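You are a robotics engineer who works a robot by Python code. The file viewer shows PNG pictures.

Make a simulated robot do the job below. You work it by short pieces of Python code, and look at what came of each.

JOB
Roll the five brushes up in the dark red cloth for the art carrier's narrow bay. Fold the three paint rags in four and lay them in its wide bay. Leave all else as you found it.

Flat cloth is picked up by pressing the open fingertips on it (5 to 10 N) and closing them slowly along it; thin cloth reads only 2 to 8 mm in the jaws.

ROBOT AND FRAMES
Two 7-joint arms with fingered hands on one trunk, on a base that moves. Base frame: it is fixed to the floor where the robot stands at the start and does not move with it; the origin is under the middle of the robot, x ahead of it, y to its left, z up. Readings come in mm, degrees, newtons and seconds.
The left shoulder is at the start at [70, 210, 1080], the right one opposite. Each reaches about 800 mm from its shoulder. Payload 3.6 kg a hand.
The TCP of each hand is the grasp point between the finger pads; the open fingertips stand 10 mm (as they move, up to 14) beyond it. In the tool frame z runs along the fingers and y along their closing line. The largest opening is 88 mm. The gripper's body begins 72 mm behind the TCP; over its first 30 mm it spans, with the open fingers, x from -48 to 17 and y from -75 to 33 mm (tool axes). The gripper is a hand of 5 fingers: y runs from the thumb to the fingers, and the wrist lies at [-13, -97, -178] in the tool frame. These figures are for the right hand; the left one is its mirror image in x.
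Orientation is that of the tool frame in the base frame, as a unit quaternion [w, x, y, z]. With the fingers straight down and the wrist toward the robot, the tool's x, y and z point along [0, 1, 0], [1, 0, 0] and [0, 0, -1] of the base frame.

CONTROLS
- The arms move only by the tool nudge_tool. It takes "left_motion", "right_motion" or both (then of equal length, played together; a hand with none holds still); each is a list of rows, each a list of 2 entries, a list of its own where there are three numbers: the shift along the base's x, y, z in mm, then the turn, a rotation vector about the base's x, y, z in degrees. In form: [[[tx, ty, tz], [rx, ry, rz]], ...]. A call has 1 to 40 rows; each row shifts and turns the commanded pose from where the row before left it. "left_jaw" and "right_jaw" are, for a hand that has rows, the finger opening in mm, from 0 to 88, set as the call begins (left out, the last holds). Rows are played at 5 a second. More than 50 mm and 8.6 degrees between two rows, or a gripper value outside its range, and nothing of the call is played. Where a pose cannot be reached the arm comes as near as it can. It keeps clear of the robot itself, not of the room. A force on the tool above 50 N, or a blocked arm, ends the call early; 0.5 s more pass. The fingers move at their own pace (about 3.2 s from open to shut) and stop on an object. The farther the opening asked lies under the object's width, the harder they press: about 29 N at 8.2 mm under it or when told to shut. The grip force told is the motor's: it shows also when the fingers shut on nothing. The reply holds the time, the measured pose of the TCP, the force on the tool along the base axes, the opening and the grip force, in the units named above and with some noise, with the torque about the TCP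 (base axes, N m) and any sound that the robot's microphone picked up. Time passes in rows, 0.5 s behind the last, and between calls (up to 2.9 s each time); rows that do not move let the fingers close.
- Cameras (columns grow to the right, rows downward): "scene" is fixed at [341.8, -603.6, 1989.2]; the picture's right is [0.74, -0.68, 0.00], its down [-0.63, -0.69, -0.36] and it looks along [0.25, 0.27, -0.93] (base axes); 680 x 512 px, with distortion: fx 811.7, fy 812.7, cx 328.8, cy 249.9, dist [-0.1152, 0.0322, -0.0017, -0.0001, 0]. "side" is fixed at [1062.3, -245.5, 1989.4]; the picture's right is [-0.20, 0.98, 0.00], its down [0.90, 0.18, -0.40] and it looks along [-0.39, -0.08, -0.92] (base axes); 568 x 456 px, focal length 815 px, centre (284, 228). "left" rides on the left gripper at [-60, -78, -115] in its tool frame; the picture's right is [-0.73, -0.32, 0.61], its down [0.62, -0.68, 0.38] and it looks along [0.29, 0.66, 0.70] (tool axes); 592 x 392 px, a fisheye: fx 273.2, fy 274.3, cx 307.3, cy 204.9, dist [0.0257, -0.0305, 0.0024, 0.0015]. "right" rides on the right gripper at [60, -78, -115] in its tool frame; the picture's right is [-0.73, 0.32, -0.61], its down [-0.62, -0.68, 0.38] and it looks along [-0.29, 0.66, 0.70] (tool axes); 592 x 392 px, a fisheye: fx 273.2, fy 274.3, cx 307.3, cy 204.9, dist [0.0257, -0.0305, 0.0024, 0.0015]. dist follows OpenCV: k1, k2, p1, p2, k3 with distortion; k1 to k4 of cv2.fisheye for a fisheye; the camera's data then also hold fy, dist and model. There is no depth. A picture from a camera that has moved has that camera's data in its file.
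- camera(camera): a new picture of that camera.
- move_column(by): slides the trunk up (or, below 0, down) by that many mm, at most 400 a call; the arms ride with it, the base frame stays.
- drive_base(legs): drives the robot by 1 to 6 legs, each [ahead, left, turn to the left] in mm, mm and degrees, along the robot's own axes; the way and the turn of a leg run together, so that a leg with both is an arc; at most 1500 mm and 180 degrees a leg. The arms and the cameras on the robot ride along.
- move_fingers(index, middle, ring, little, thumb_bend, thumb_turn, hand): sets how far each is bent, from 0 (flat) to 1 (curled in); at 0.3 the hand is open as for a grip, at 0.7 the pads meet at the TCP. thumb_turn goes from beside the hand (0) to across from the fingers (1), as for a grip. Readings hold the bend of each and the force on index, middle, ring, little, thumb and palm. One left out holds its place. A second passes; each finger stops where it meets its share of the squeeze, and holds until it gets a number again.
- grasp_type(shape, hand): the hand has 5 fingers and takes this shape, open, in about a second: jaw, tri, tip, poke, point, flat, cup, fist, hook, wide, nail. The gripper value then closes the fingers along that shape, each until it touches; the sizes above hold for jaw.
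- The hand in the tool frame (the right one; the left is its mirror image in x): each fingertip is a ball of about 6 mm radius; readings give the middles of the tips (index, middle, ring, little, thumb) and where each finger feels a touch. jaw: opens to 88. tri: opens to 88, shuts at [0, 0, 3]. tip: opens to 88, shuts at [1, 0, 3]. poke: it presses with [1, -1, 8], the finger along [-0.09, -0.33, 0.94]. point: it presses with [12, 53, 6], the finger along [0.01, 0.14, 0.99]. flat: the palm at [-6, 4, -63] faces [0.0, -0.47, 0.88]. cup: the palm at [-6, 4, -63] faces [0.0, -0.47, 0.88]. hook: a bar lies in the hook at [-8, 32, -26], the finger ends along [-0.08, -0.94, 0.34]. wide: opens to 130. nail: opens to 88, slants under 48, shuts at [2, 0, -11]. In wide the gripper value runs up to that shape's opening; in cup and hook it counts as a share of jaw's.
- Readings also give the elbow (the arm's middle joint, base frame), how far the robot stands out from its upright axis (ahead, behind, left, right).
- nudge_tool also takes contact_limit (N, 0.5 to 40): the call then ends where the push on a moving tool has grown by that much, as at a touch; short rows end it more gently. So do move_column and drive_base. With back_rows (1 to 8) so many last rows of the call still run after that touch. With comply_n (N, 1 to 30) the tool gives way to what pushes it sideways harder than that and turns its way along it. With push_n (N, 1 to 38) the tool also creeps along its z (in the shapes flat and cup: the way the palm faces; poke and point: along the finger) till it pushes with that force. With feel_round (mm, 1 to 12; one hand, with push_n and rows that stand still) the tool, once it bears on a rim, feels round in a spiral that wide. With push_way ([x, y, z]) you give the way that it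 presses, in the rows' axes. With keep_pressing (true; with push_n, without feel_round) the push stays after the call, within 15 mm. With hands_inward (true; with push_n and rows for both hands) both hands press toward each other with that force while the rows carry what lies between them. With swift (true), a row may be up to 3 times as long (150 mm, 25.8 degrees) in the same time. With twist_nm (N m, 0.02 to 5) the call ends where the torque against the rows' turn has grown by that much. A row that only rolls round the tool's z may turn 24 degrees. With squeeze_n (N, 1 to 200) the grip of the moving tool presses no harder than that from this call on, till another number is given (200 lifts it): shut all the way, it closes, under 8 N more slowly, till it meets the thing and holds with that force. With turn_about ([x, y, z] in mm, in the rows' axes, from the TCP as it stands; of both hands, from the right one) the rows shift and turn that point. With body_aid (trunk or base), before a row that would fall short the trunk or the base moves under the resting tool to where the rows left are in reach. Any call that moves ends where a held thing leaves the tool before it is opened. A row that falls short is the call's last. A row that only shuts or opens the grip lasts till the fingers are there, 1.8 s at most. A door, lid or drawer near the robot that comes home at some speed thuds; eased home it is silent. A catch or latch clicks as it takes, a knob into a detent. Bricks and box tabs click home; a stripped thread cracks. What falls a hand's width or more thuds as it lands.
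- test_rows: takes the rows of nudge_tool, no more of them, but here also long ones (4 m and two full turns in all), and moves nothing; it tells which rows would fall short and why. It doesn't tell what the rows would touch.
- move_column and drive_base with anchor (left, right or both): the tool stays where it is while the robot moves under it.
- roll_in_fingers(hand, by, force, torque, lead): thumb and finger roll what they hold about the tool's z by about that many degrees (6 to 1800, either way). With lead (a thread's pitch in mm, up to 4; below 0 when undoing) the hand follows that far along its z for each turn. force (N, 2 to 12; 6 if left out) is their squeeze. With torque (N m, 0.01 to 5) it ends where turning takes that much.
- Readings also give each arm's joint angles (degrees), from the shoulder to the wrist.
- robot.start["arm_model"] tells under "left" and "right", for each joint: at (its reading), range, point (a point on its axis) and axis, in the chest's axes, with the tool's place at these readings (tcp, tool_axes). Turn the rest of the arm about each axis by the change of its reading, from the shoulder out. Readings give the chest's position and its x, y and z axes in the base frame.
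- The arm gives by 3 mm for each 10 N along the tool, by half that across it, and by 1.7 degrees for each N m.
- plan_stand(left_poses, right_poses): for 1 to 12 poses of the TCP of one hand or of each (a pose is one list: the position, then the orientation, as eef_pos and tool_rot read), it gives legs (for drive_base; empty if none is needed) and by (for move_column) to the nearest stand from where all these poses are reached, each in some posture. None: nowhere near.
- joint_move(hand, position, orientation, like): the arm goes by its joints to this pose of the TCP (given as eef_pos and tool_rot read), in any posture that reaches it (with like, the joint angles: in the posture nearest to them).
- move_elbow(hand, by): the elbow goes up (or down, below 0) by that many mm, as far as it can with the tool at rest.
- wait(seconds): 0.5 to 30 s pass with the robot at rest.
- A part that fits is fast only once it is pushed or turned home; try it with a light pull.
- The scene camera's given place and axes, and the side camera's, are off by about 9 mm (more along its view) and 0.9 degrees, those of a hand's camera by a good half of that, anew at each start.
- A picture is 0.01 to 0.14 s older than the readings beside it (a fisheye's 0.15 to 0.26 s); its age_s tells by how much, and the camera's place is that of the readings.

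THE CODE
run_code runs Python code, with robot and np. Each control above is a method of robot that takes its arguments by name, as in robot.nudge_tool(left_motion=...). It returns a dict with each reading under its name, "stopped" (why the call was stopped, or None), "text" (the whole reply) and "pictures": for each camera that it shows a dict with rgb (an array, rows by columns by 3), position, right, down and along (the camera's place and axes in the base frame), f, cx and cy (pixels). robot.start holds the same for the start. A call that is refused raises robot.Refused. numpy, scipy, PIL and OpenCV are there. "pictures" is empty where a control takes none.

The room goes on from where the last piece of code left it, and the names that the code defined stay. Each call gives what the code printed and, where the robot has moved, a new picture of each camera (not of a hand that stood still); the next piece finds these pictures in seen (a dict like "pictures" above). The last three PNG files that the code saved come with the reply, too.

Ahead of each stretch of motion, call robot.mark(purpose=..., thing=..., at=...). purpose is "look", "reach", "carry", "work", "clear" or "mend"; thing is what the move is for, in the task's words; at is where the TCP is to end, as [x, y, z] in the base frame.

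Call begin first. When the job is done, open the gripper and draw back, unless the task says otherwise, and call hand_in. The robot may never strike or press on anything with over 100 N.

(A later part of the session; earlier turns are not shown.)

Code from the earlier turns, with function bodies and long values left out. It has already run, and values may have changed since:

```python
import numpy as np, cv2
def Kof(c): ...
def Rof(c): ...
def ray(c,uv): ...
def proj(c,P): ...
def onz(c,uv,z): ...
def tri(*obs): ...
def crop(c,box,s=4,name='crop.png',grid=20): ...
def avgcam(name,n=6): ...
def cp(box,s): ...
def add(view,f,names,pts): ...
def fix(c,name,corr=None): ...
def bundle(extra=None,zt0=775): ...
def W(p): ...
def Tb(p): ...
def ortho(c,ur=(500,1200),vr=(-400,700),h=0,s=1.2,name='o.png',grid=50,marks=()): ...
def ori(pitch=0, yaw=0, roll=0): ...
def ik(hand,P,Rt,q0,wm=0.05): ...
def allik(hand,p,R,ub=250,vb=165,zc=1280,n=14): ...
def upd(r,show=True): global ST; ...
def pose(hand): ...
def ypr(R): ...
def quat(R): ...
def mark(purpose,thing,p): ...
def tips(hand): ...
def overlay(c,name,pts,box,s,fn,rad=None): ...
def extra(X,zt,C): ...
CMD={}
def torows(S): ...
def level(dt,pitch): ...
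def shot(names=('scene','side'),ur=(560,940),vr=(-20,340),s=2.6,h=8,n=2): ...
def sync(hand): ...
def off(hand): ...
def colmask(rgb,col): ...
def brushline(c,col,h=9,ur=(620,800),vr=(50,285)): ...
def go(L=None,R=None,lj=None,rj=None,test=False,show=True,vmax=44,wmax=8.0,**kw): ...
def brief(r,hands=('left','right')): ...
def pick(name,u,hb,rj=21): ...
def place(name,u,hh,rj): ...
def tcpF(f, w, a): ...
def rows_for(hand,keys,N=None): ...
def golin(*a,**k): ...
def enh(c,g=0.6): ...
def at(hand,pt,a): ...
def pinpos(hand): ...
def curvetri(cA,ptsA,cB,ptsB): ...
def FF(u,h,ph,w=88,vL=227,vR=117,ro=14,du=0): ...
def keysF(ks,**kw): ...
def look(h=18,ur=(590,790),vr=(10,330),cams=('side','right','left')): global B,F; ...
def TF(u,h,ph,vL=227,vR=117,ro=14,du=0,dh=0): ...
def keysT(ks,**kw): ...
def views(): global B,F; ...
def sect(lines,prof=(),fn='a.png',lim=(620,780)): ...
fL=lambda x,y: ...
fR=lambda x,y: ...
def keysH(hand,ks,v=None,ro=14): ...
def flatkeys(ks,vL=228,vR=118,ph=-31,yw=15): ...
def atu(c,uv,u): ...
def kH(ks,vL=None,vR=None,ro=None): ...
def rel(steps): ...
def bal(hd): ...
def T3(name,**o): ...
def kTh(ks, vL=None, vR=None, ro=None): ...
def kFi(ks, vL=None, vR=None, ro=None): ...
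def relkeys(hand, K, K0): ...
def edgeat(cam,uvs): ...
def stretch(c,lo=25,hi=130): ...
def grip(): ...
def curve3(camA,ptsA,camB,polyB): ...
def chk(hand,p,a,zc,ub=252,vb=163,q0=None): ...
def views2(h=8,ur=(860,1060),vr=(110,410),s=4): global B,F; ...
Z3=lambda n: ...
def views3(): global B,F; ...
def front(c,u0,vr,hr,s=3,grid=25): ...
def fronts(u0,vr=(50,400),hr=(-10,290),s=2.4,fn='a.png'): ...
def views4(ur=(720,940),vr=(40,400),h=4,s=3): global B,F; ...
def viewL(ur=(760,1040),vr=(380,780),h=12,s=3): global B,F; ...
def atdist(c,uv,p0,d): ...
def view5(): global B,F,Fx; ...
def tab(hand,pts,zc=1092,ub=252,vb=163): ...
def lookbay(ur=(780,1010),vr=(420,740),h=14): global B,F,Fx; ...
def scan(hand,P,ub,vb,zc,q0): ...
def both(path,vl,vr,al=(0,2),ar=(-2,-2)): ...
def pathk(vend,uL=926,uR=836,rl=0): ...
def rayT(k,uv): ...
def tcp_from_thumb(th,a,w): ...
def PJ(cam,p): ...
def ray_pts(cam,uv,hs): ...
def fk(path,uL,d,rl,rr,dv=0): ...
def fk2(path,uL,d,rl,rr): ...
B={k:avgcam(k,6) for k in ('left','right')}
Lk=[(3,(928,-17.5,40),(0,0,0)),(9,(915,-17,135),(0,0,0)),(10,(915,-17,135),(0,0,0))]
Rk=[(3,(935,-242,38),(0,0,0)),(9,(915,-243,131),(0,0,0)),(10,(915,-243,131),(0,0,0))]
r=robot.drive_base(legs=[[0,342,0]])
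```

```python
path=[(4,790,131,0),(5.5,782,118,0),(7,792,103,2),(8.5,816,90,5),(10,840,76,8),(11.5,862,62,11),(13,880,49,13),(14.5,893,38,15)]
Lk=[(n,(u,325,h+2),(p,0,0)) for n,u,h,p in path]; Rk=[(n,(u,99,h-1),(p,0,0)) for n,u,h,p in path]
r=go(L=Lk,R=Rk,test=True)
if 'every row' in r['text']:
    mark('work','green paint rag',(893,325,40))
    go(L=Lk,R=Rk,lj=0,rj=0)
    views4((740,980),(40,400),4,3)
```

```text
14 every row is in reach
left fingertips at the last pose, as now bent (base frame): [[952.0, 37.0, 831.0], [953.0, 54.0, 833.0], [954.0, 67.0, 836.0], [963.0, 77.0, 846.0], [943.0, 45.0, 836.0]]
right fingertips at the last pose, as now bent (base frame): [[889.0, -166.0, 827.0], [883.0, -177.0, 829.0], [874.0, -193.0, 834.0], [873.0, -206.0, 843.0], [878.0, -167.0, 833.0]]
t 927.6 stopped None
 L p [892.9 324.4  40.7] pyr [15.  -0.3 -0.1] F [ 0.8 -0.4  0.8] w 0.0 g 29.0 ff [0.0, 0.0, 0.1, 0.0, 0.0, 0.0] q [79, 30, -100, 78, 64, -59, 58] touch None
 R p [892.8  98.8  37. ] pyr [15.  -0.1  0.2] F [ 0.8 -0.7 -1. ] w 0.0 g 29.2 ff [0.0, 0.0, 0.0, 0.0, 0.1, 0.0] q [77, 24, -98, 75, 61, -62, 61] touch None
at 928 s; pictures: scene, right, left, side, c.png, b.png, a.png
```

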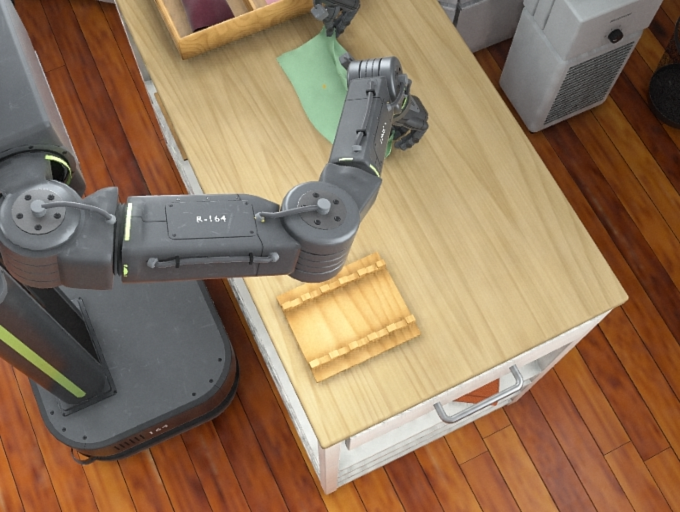

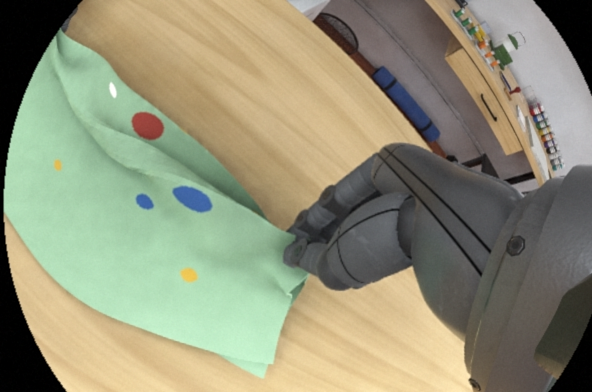

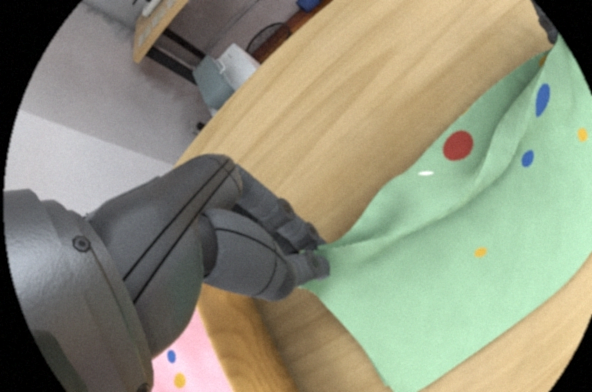

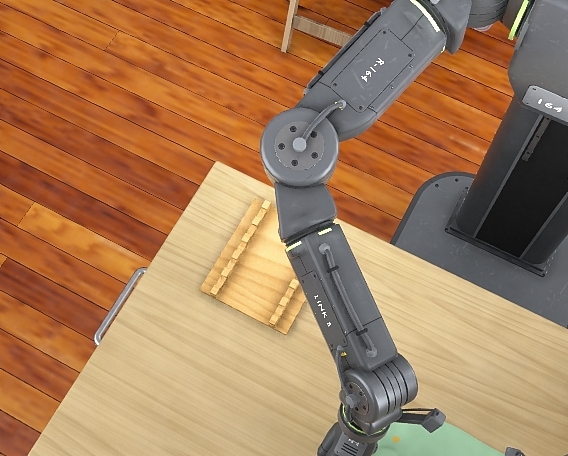

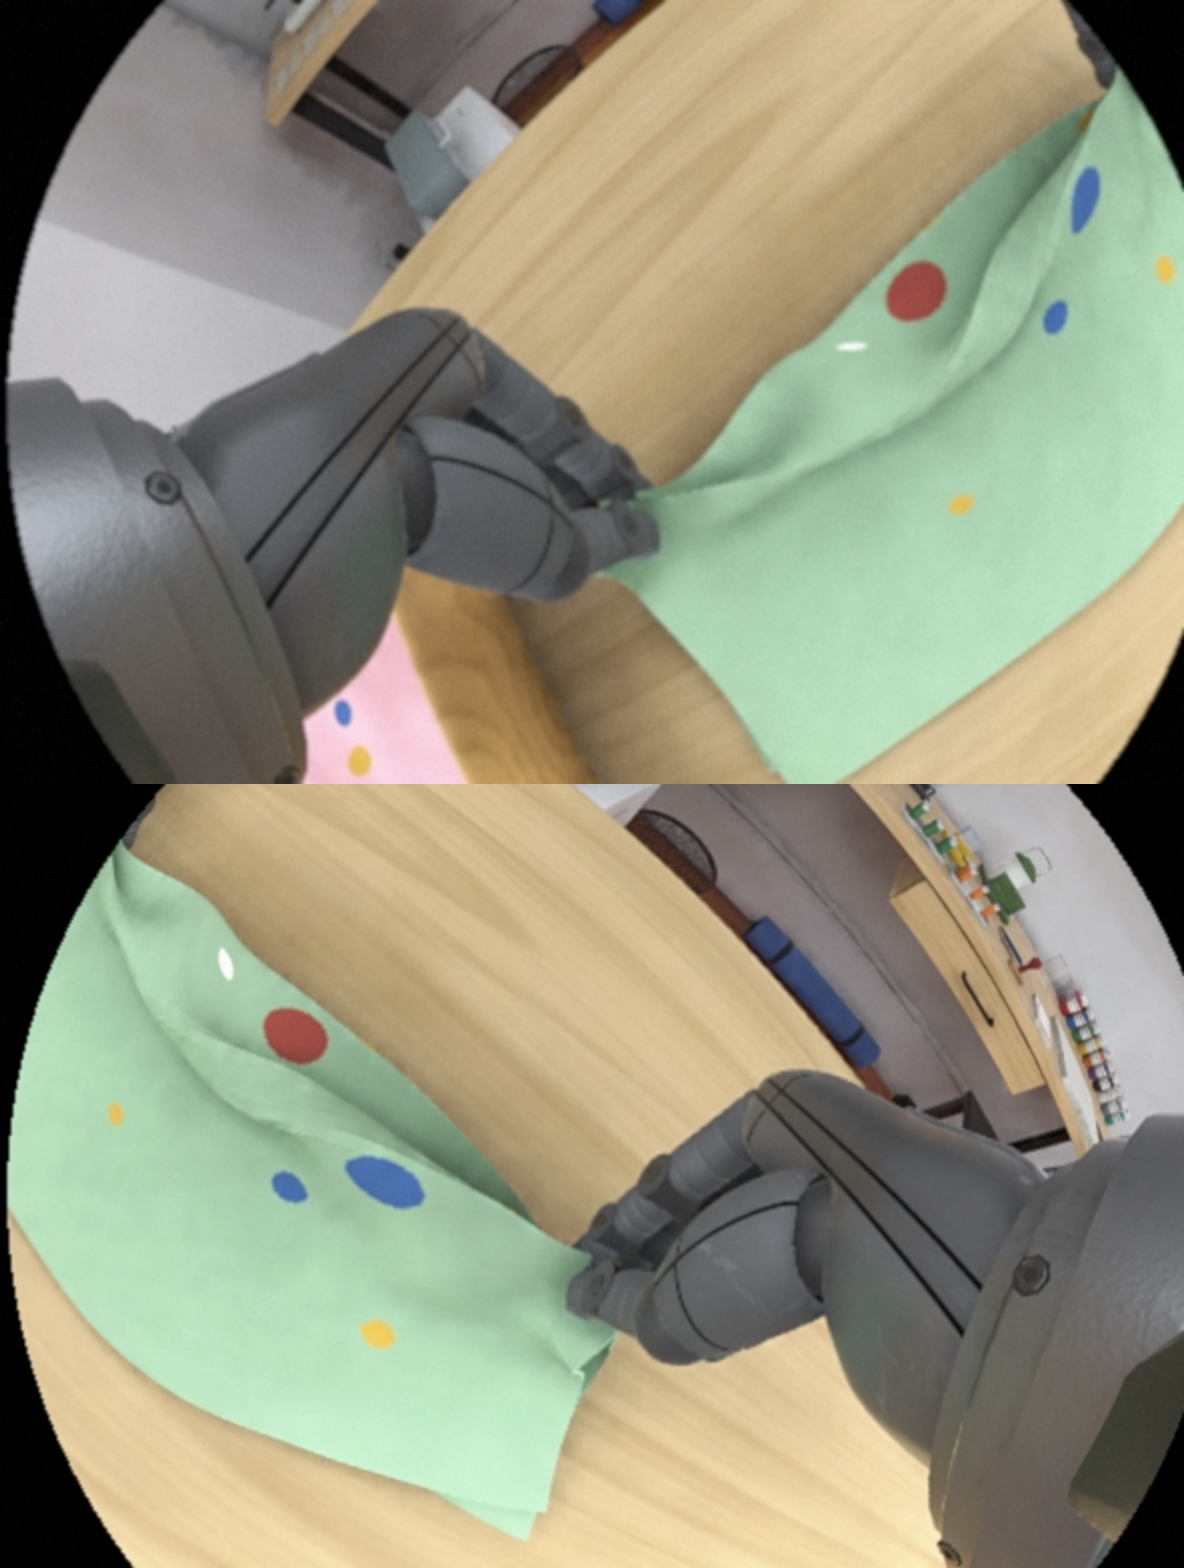

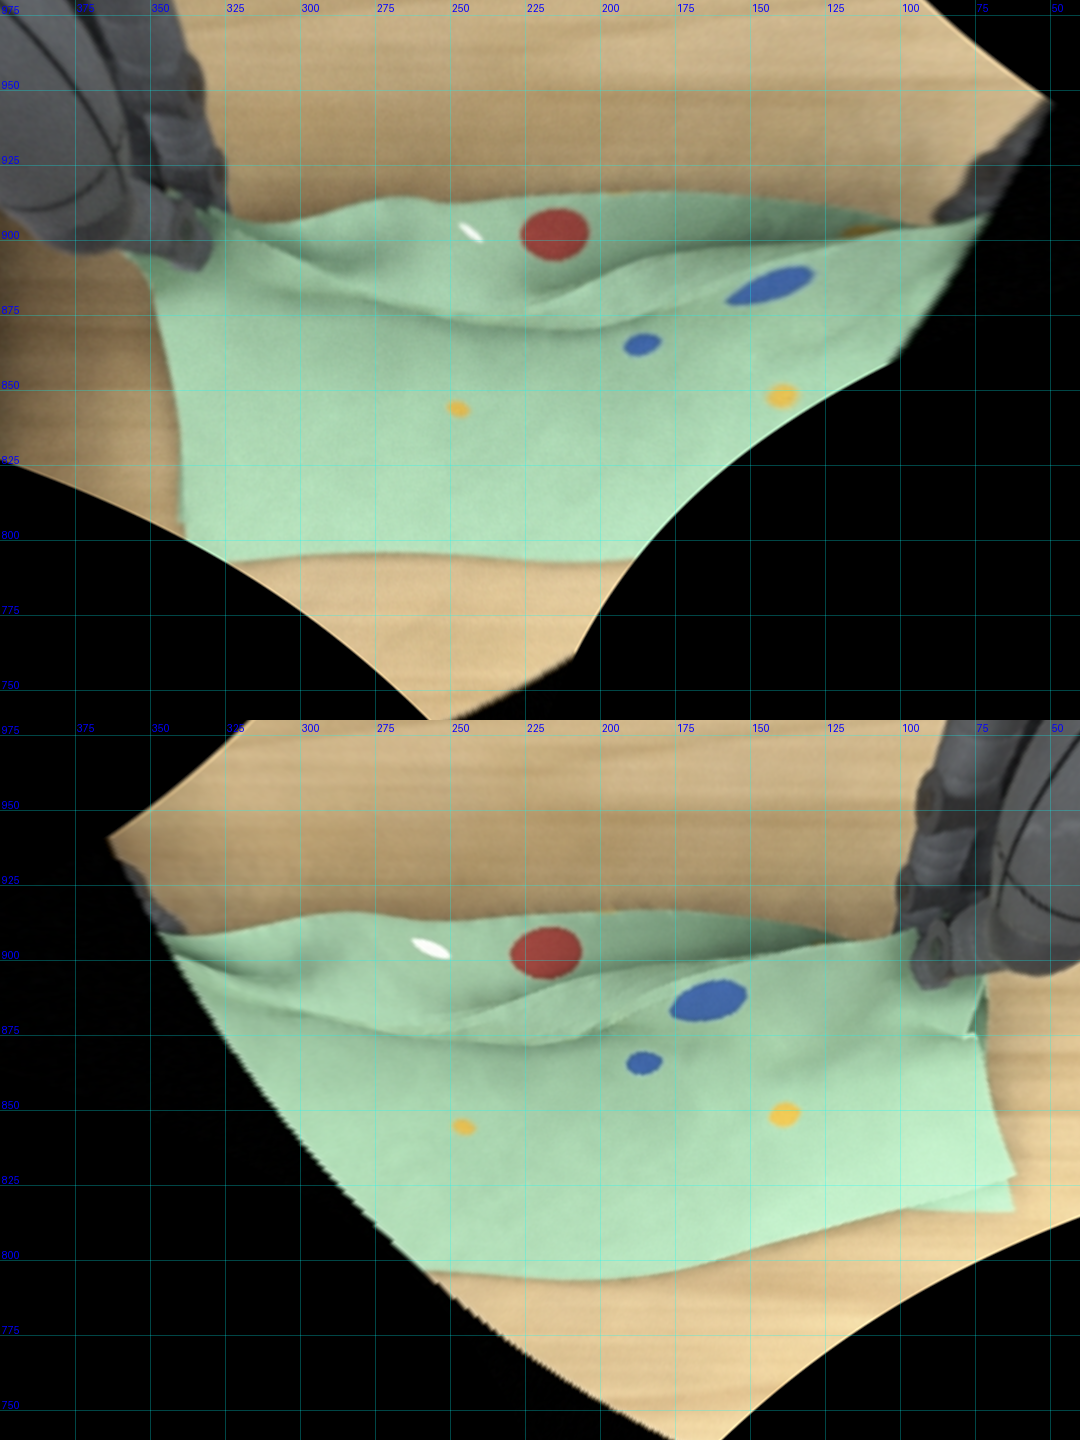

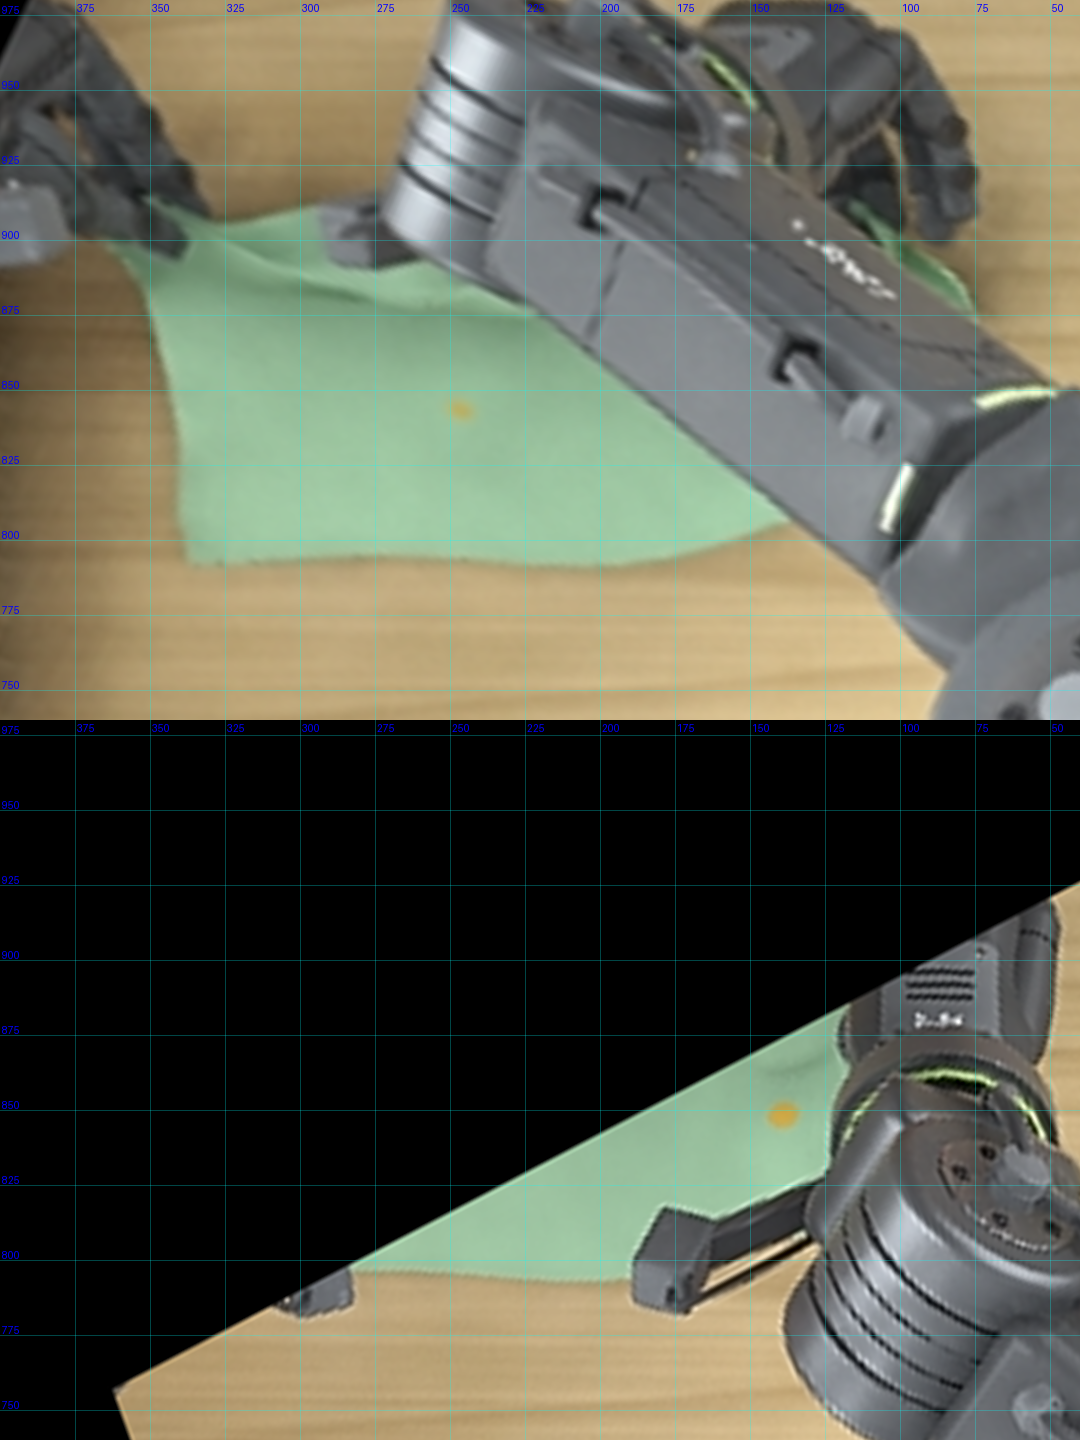

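```python
path=[(8,917,40,13),(10,930,50,10),(13,932,95,3)]
Lk=[(n,(u,325,h+2),(p,0,0)) for n,u,h,p in path]; Rk=[(n,(u,99,h-1),(p,0,0)) for n,u,h,p in path]
r=go(L=Lk,R=Rk,test=True)
if 'every row' in r['text']:
    mark('clear','green paint rag',(932,325,97))
    go(L=Lk,R=Rk,lj=44,rj=44)
    views4((740,980),(40,400),4,3)
```

```text
13 every row is in reach
left fingertips at the last pose, as now bent (base frame): [[990.0, 25.0, 889.0], [991.0, 42.0, 890.0], [992.0, 55.0, 892.0], [998.0, 66.0, 903.0], [981.0, 33.0, 892.0]]
right fingertips at the last pose, as now bent (base frame): [[927.0, -178.0, 885.0], [921.0, -189.0, 887.0], [911.0, -205.0, 890.0], [909.0, -217.0, 900.0], [916.0, -179.0, 890.0]]
t 931.5 stopped None
 L p [932.2 324.4  97.4] pyr [ 3.  -0.2 -0.1] F [ 0.7 -0.6  0.2] w 43.4 g 0.0 ff [0.0, 0.0, 0.1, 0.1, 0.0, 0.1] q [83, 32, -100, 82, 55, -57, 63] touch None
 R p [931.9  98.4  93.8] pyr [ 3.1 -0.   0.1] F [ 0.9 -0.7 -1. ] w 44.4 g 0.2 ff [0.0, 0.0, 0.0, 0.0, 0.0, 0.1] q [82, 26, -98, 79, 53, -60, 67] touch None
at 932 s; pictures: scene, right, left, side, c.png, b.png, a.png
```

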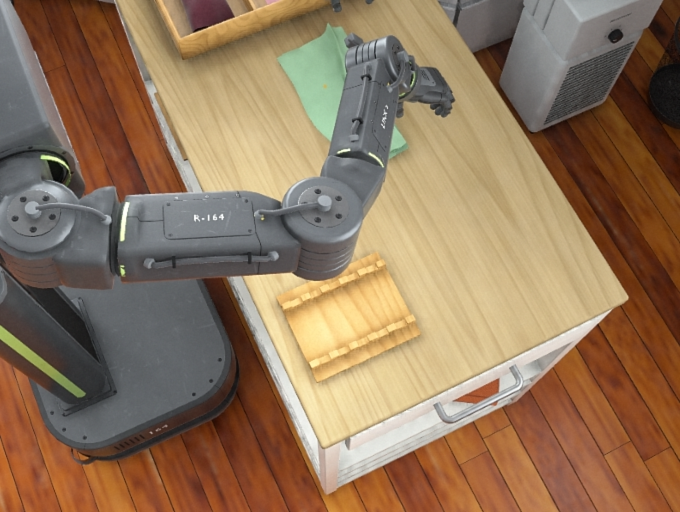

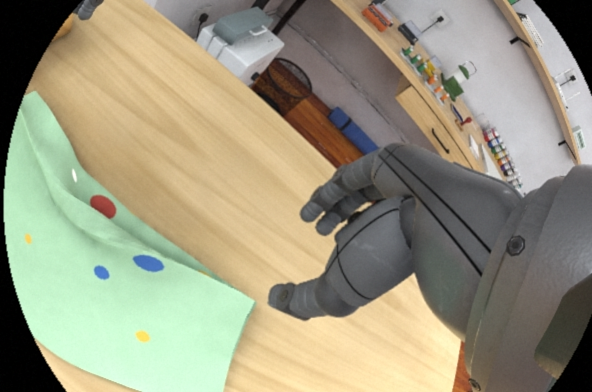

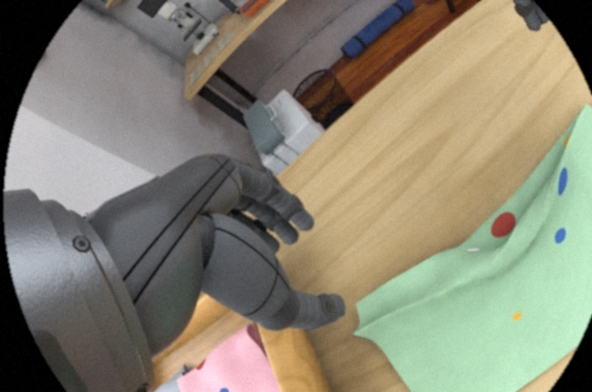

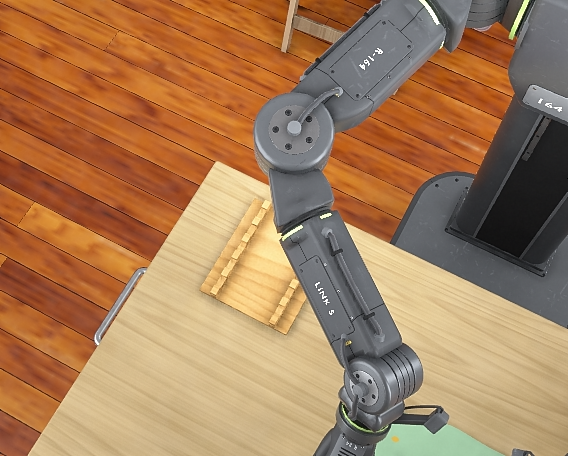

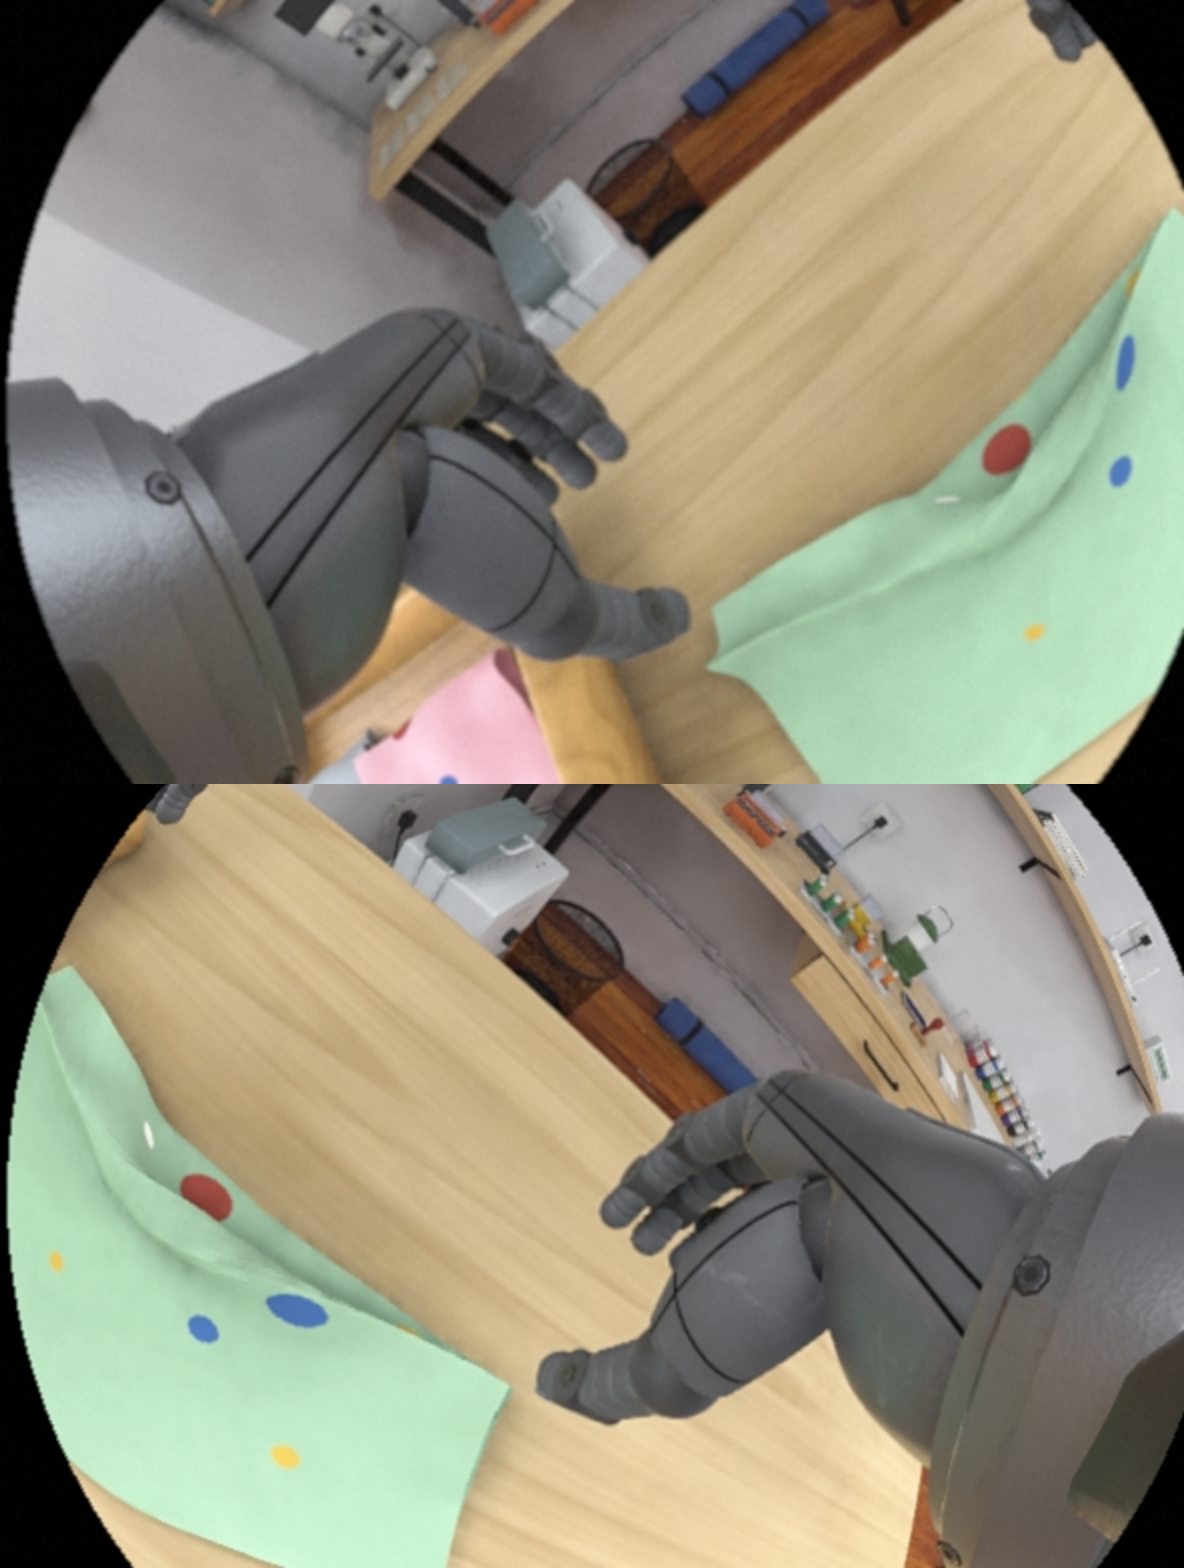

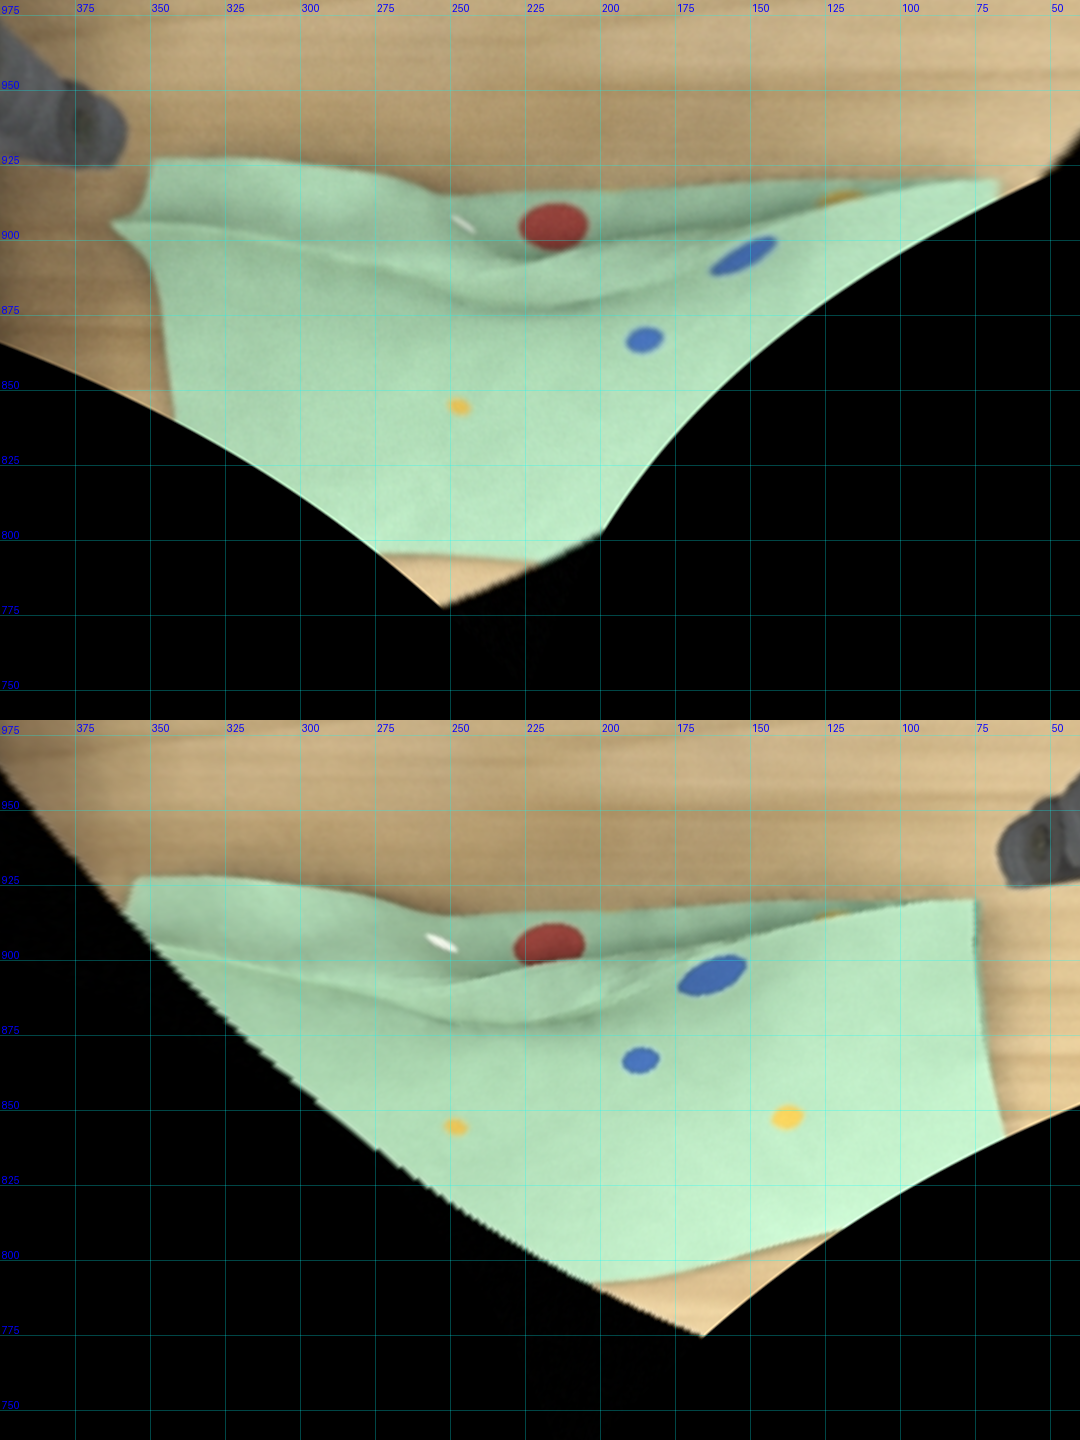

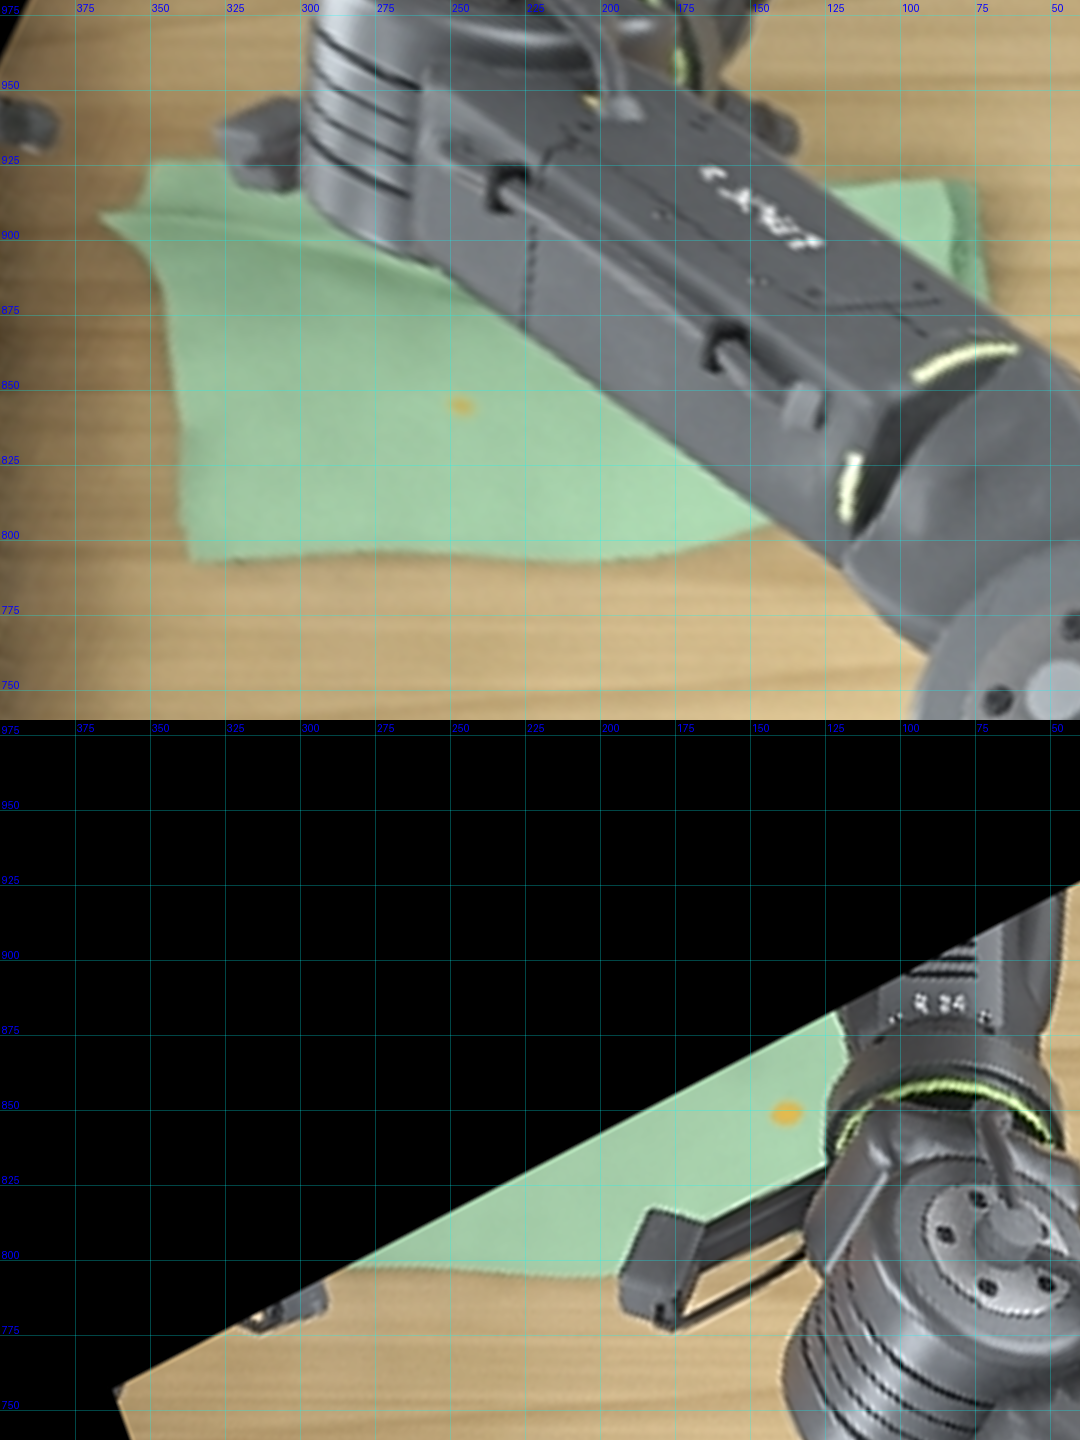

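```python
B={k:avgcam(k,6) for k in ('left','right','scene')}; F={k:fix(B[k],k) for k in B}; Fx=F
def enh2(c,lo=120,hi=235):
    d=dict(c); a=np.asarray(c['rgb']).astype(float); d['rgb']=np.clip((a-lo)/(hi-lo)*255,0,255).astype(np.uint8); return d
crop(enh2(B['left'],90,235),(340,90,592,392),5,'a.png',20)
crop(enh2(B['right'],90,240),(0,80,280,392),5,'b.png',20)
crop(B['scene'],(270,10,420,180),8,'c.png',10)
```

```text
at 932 s; pictures: a.png, b.png, c.png
```

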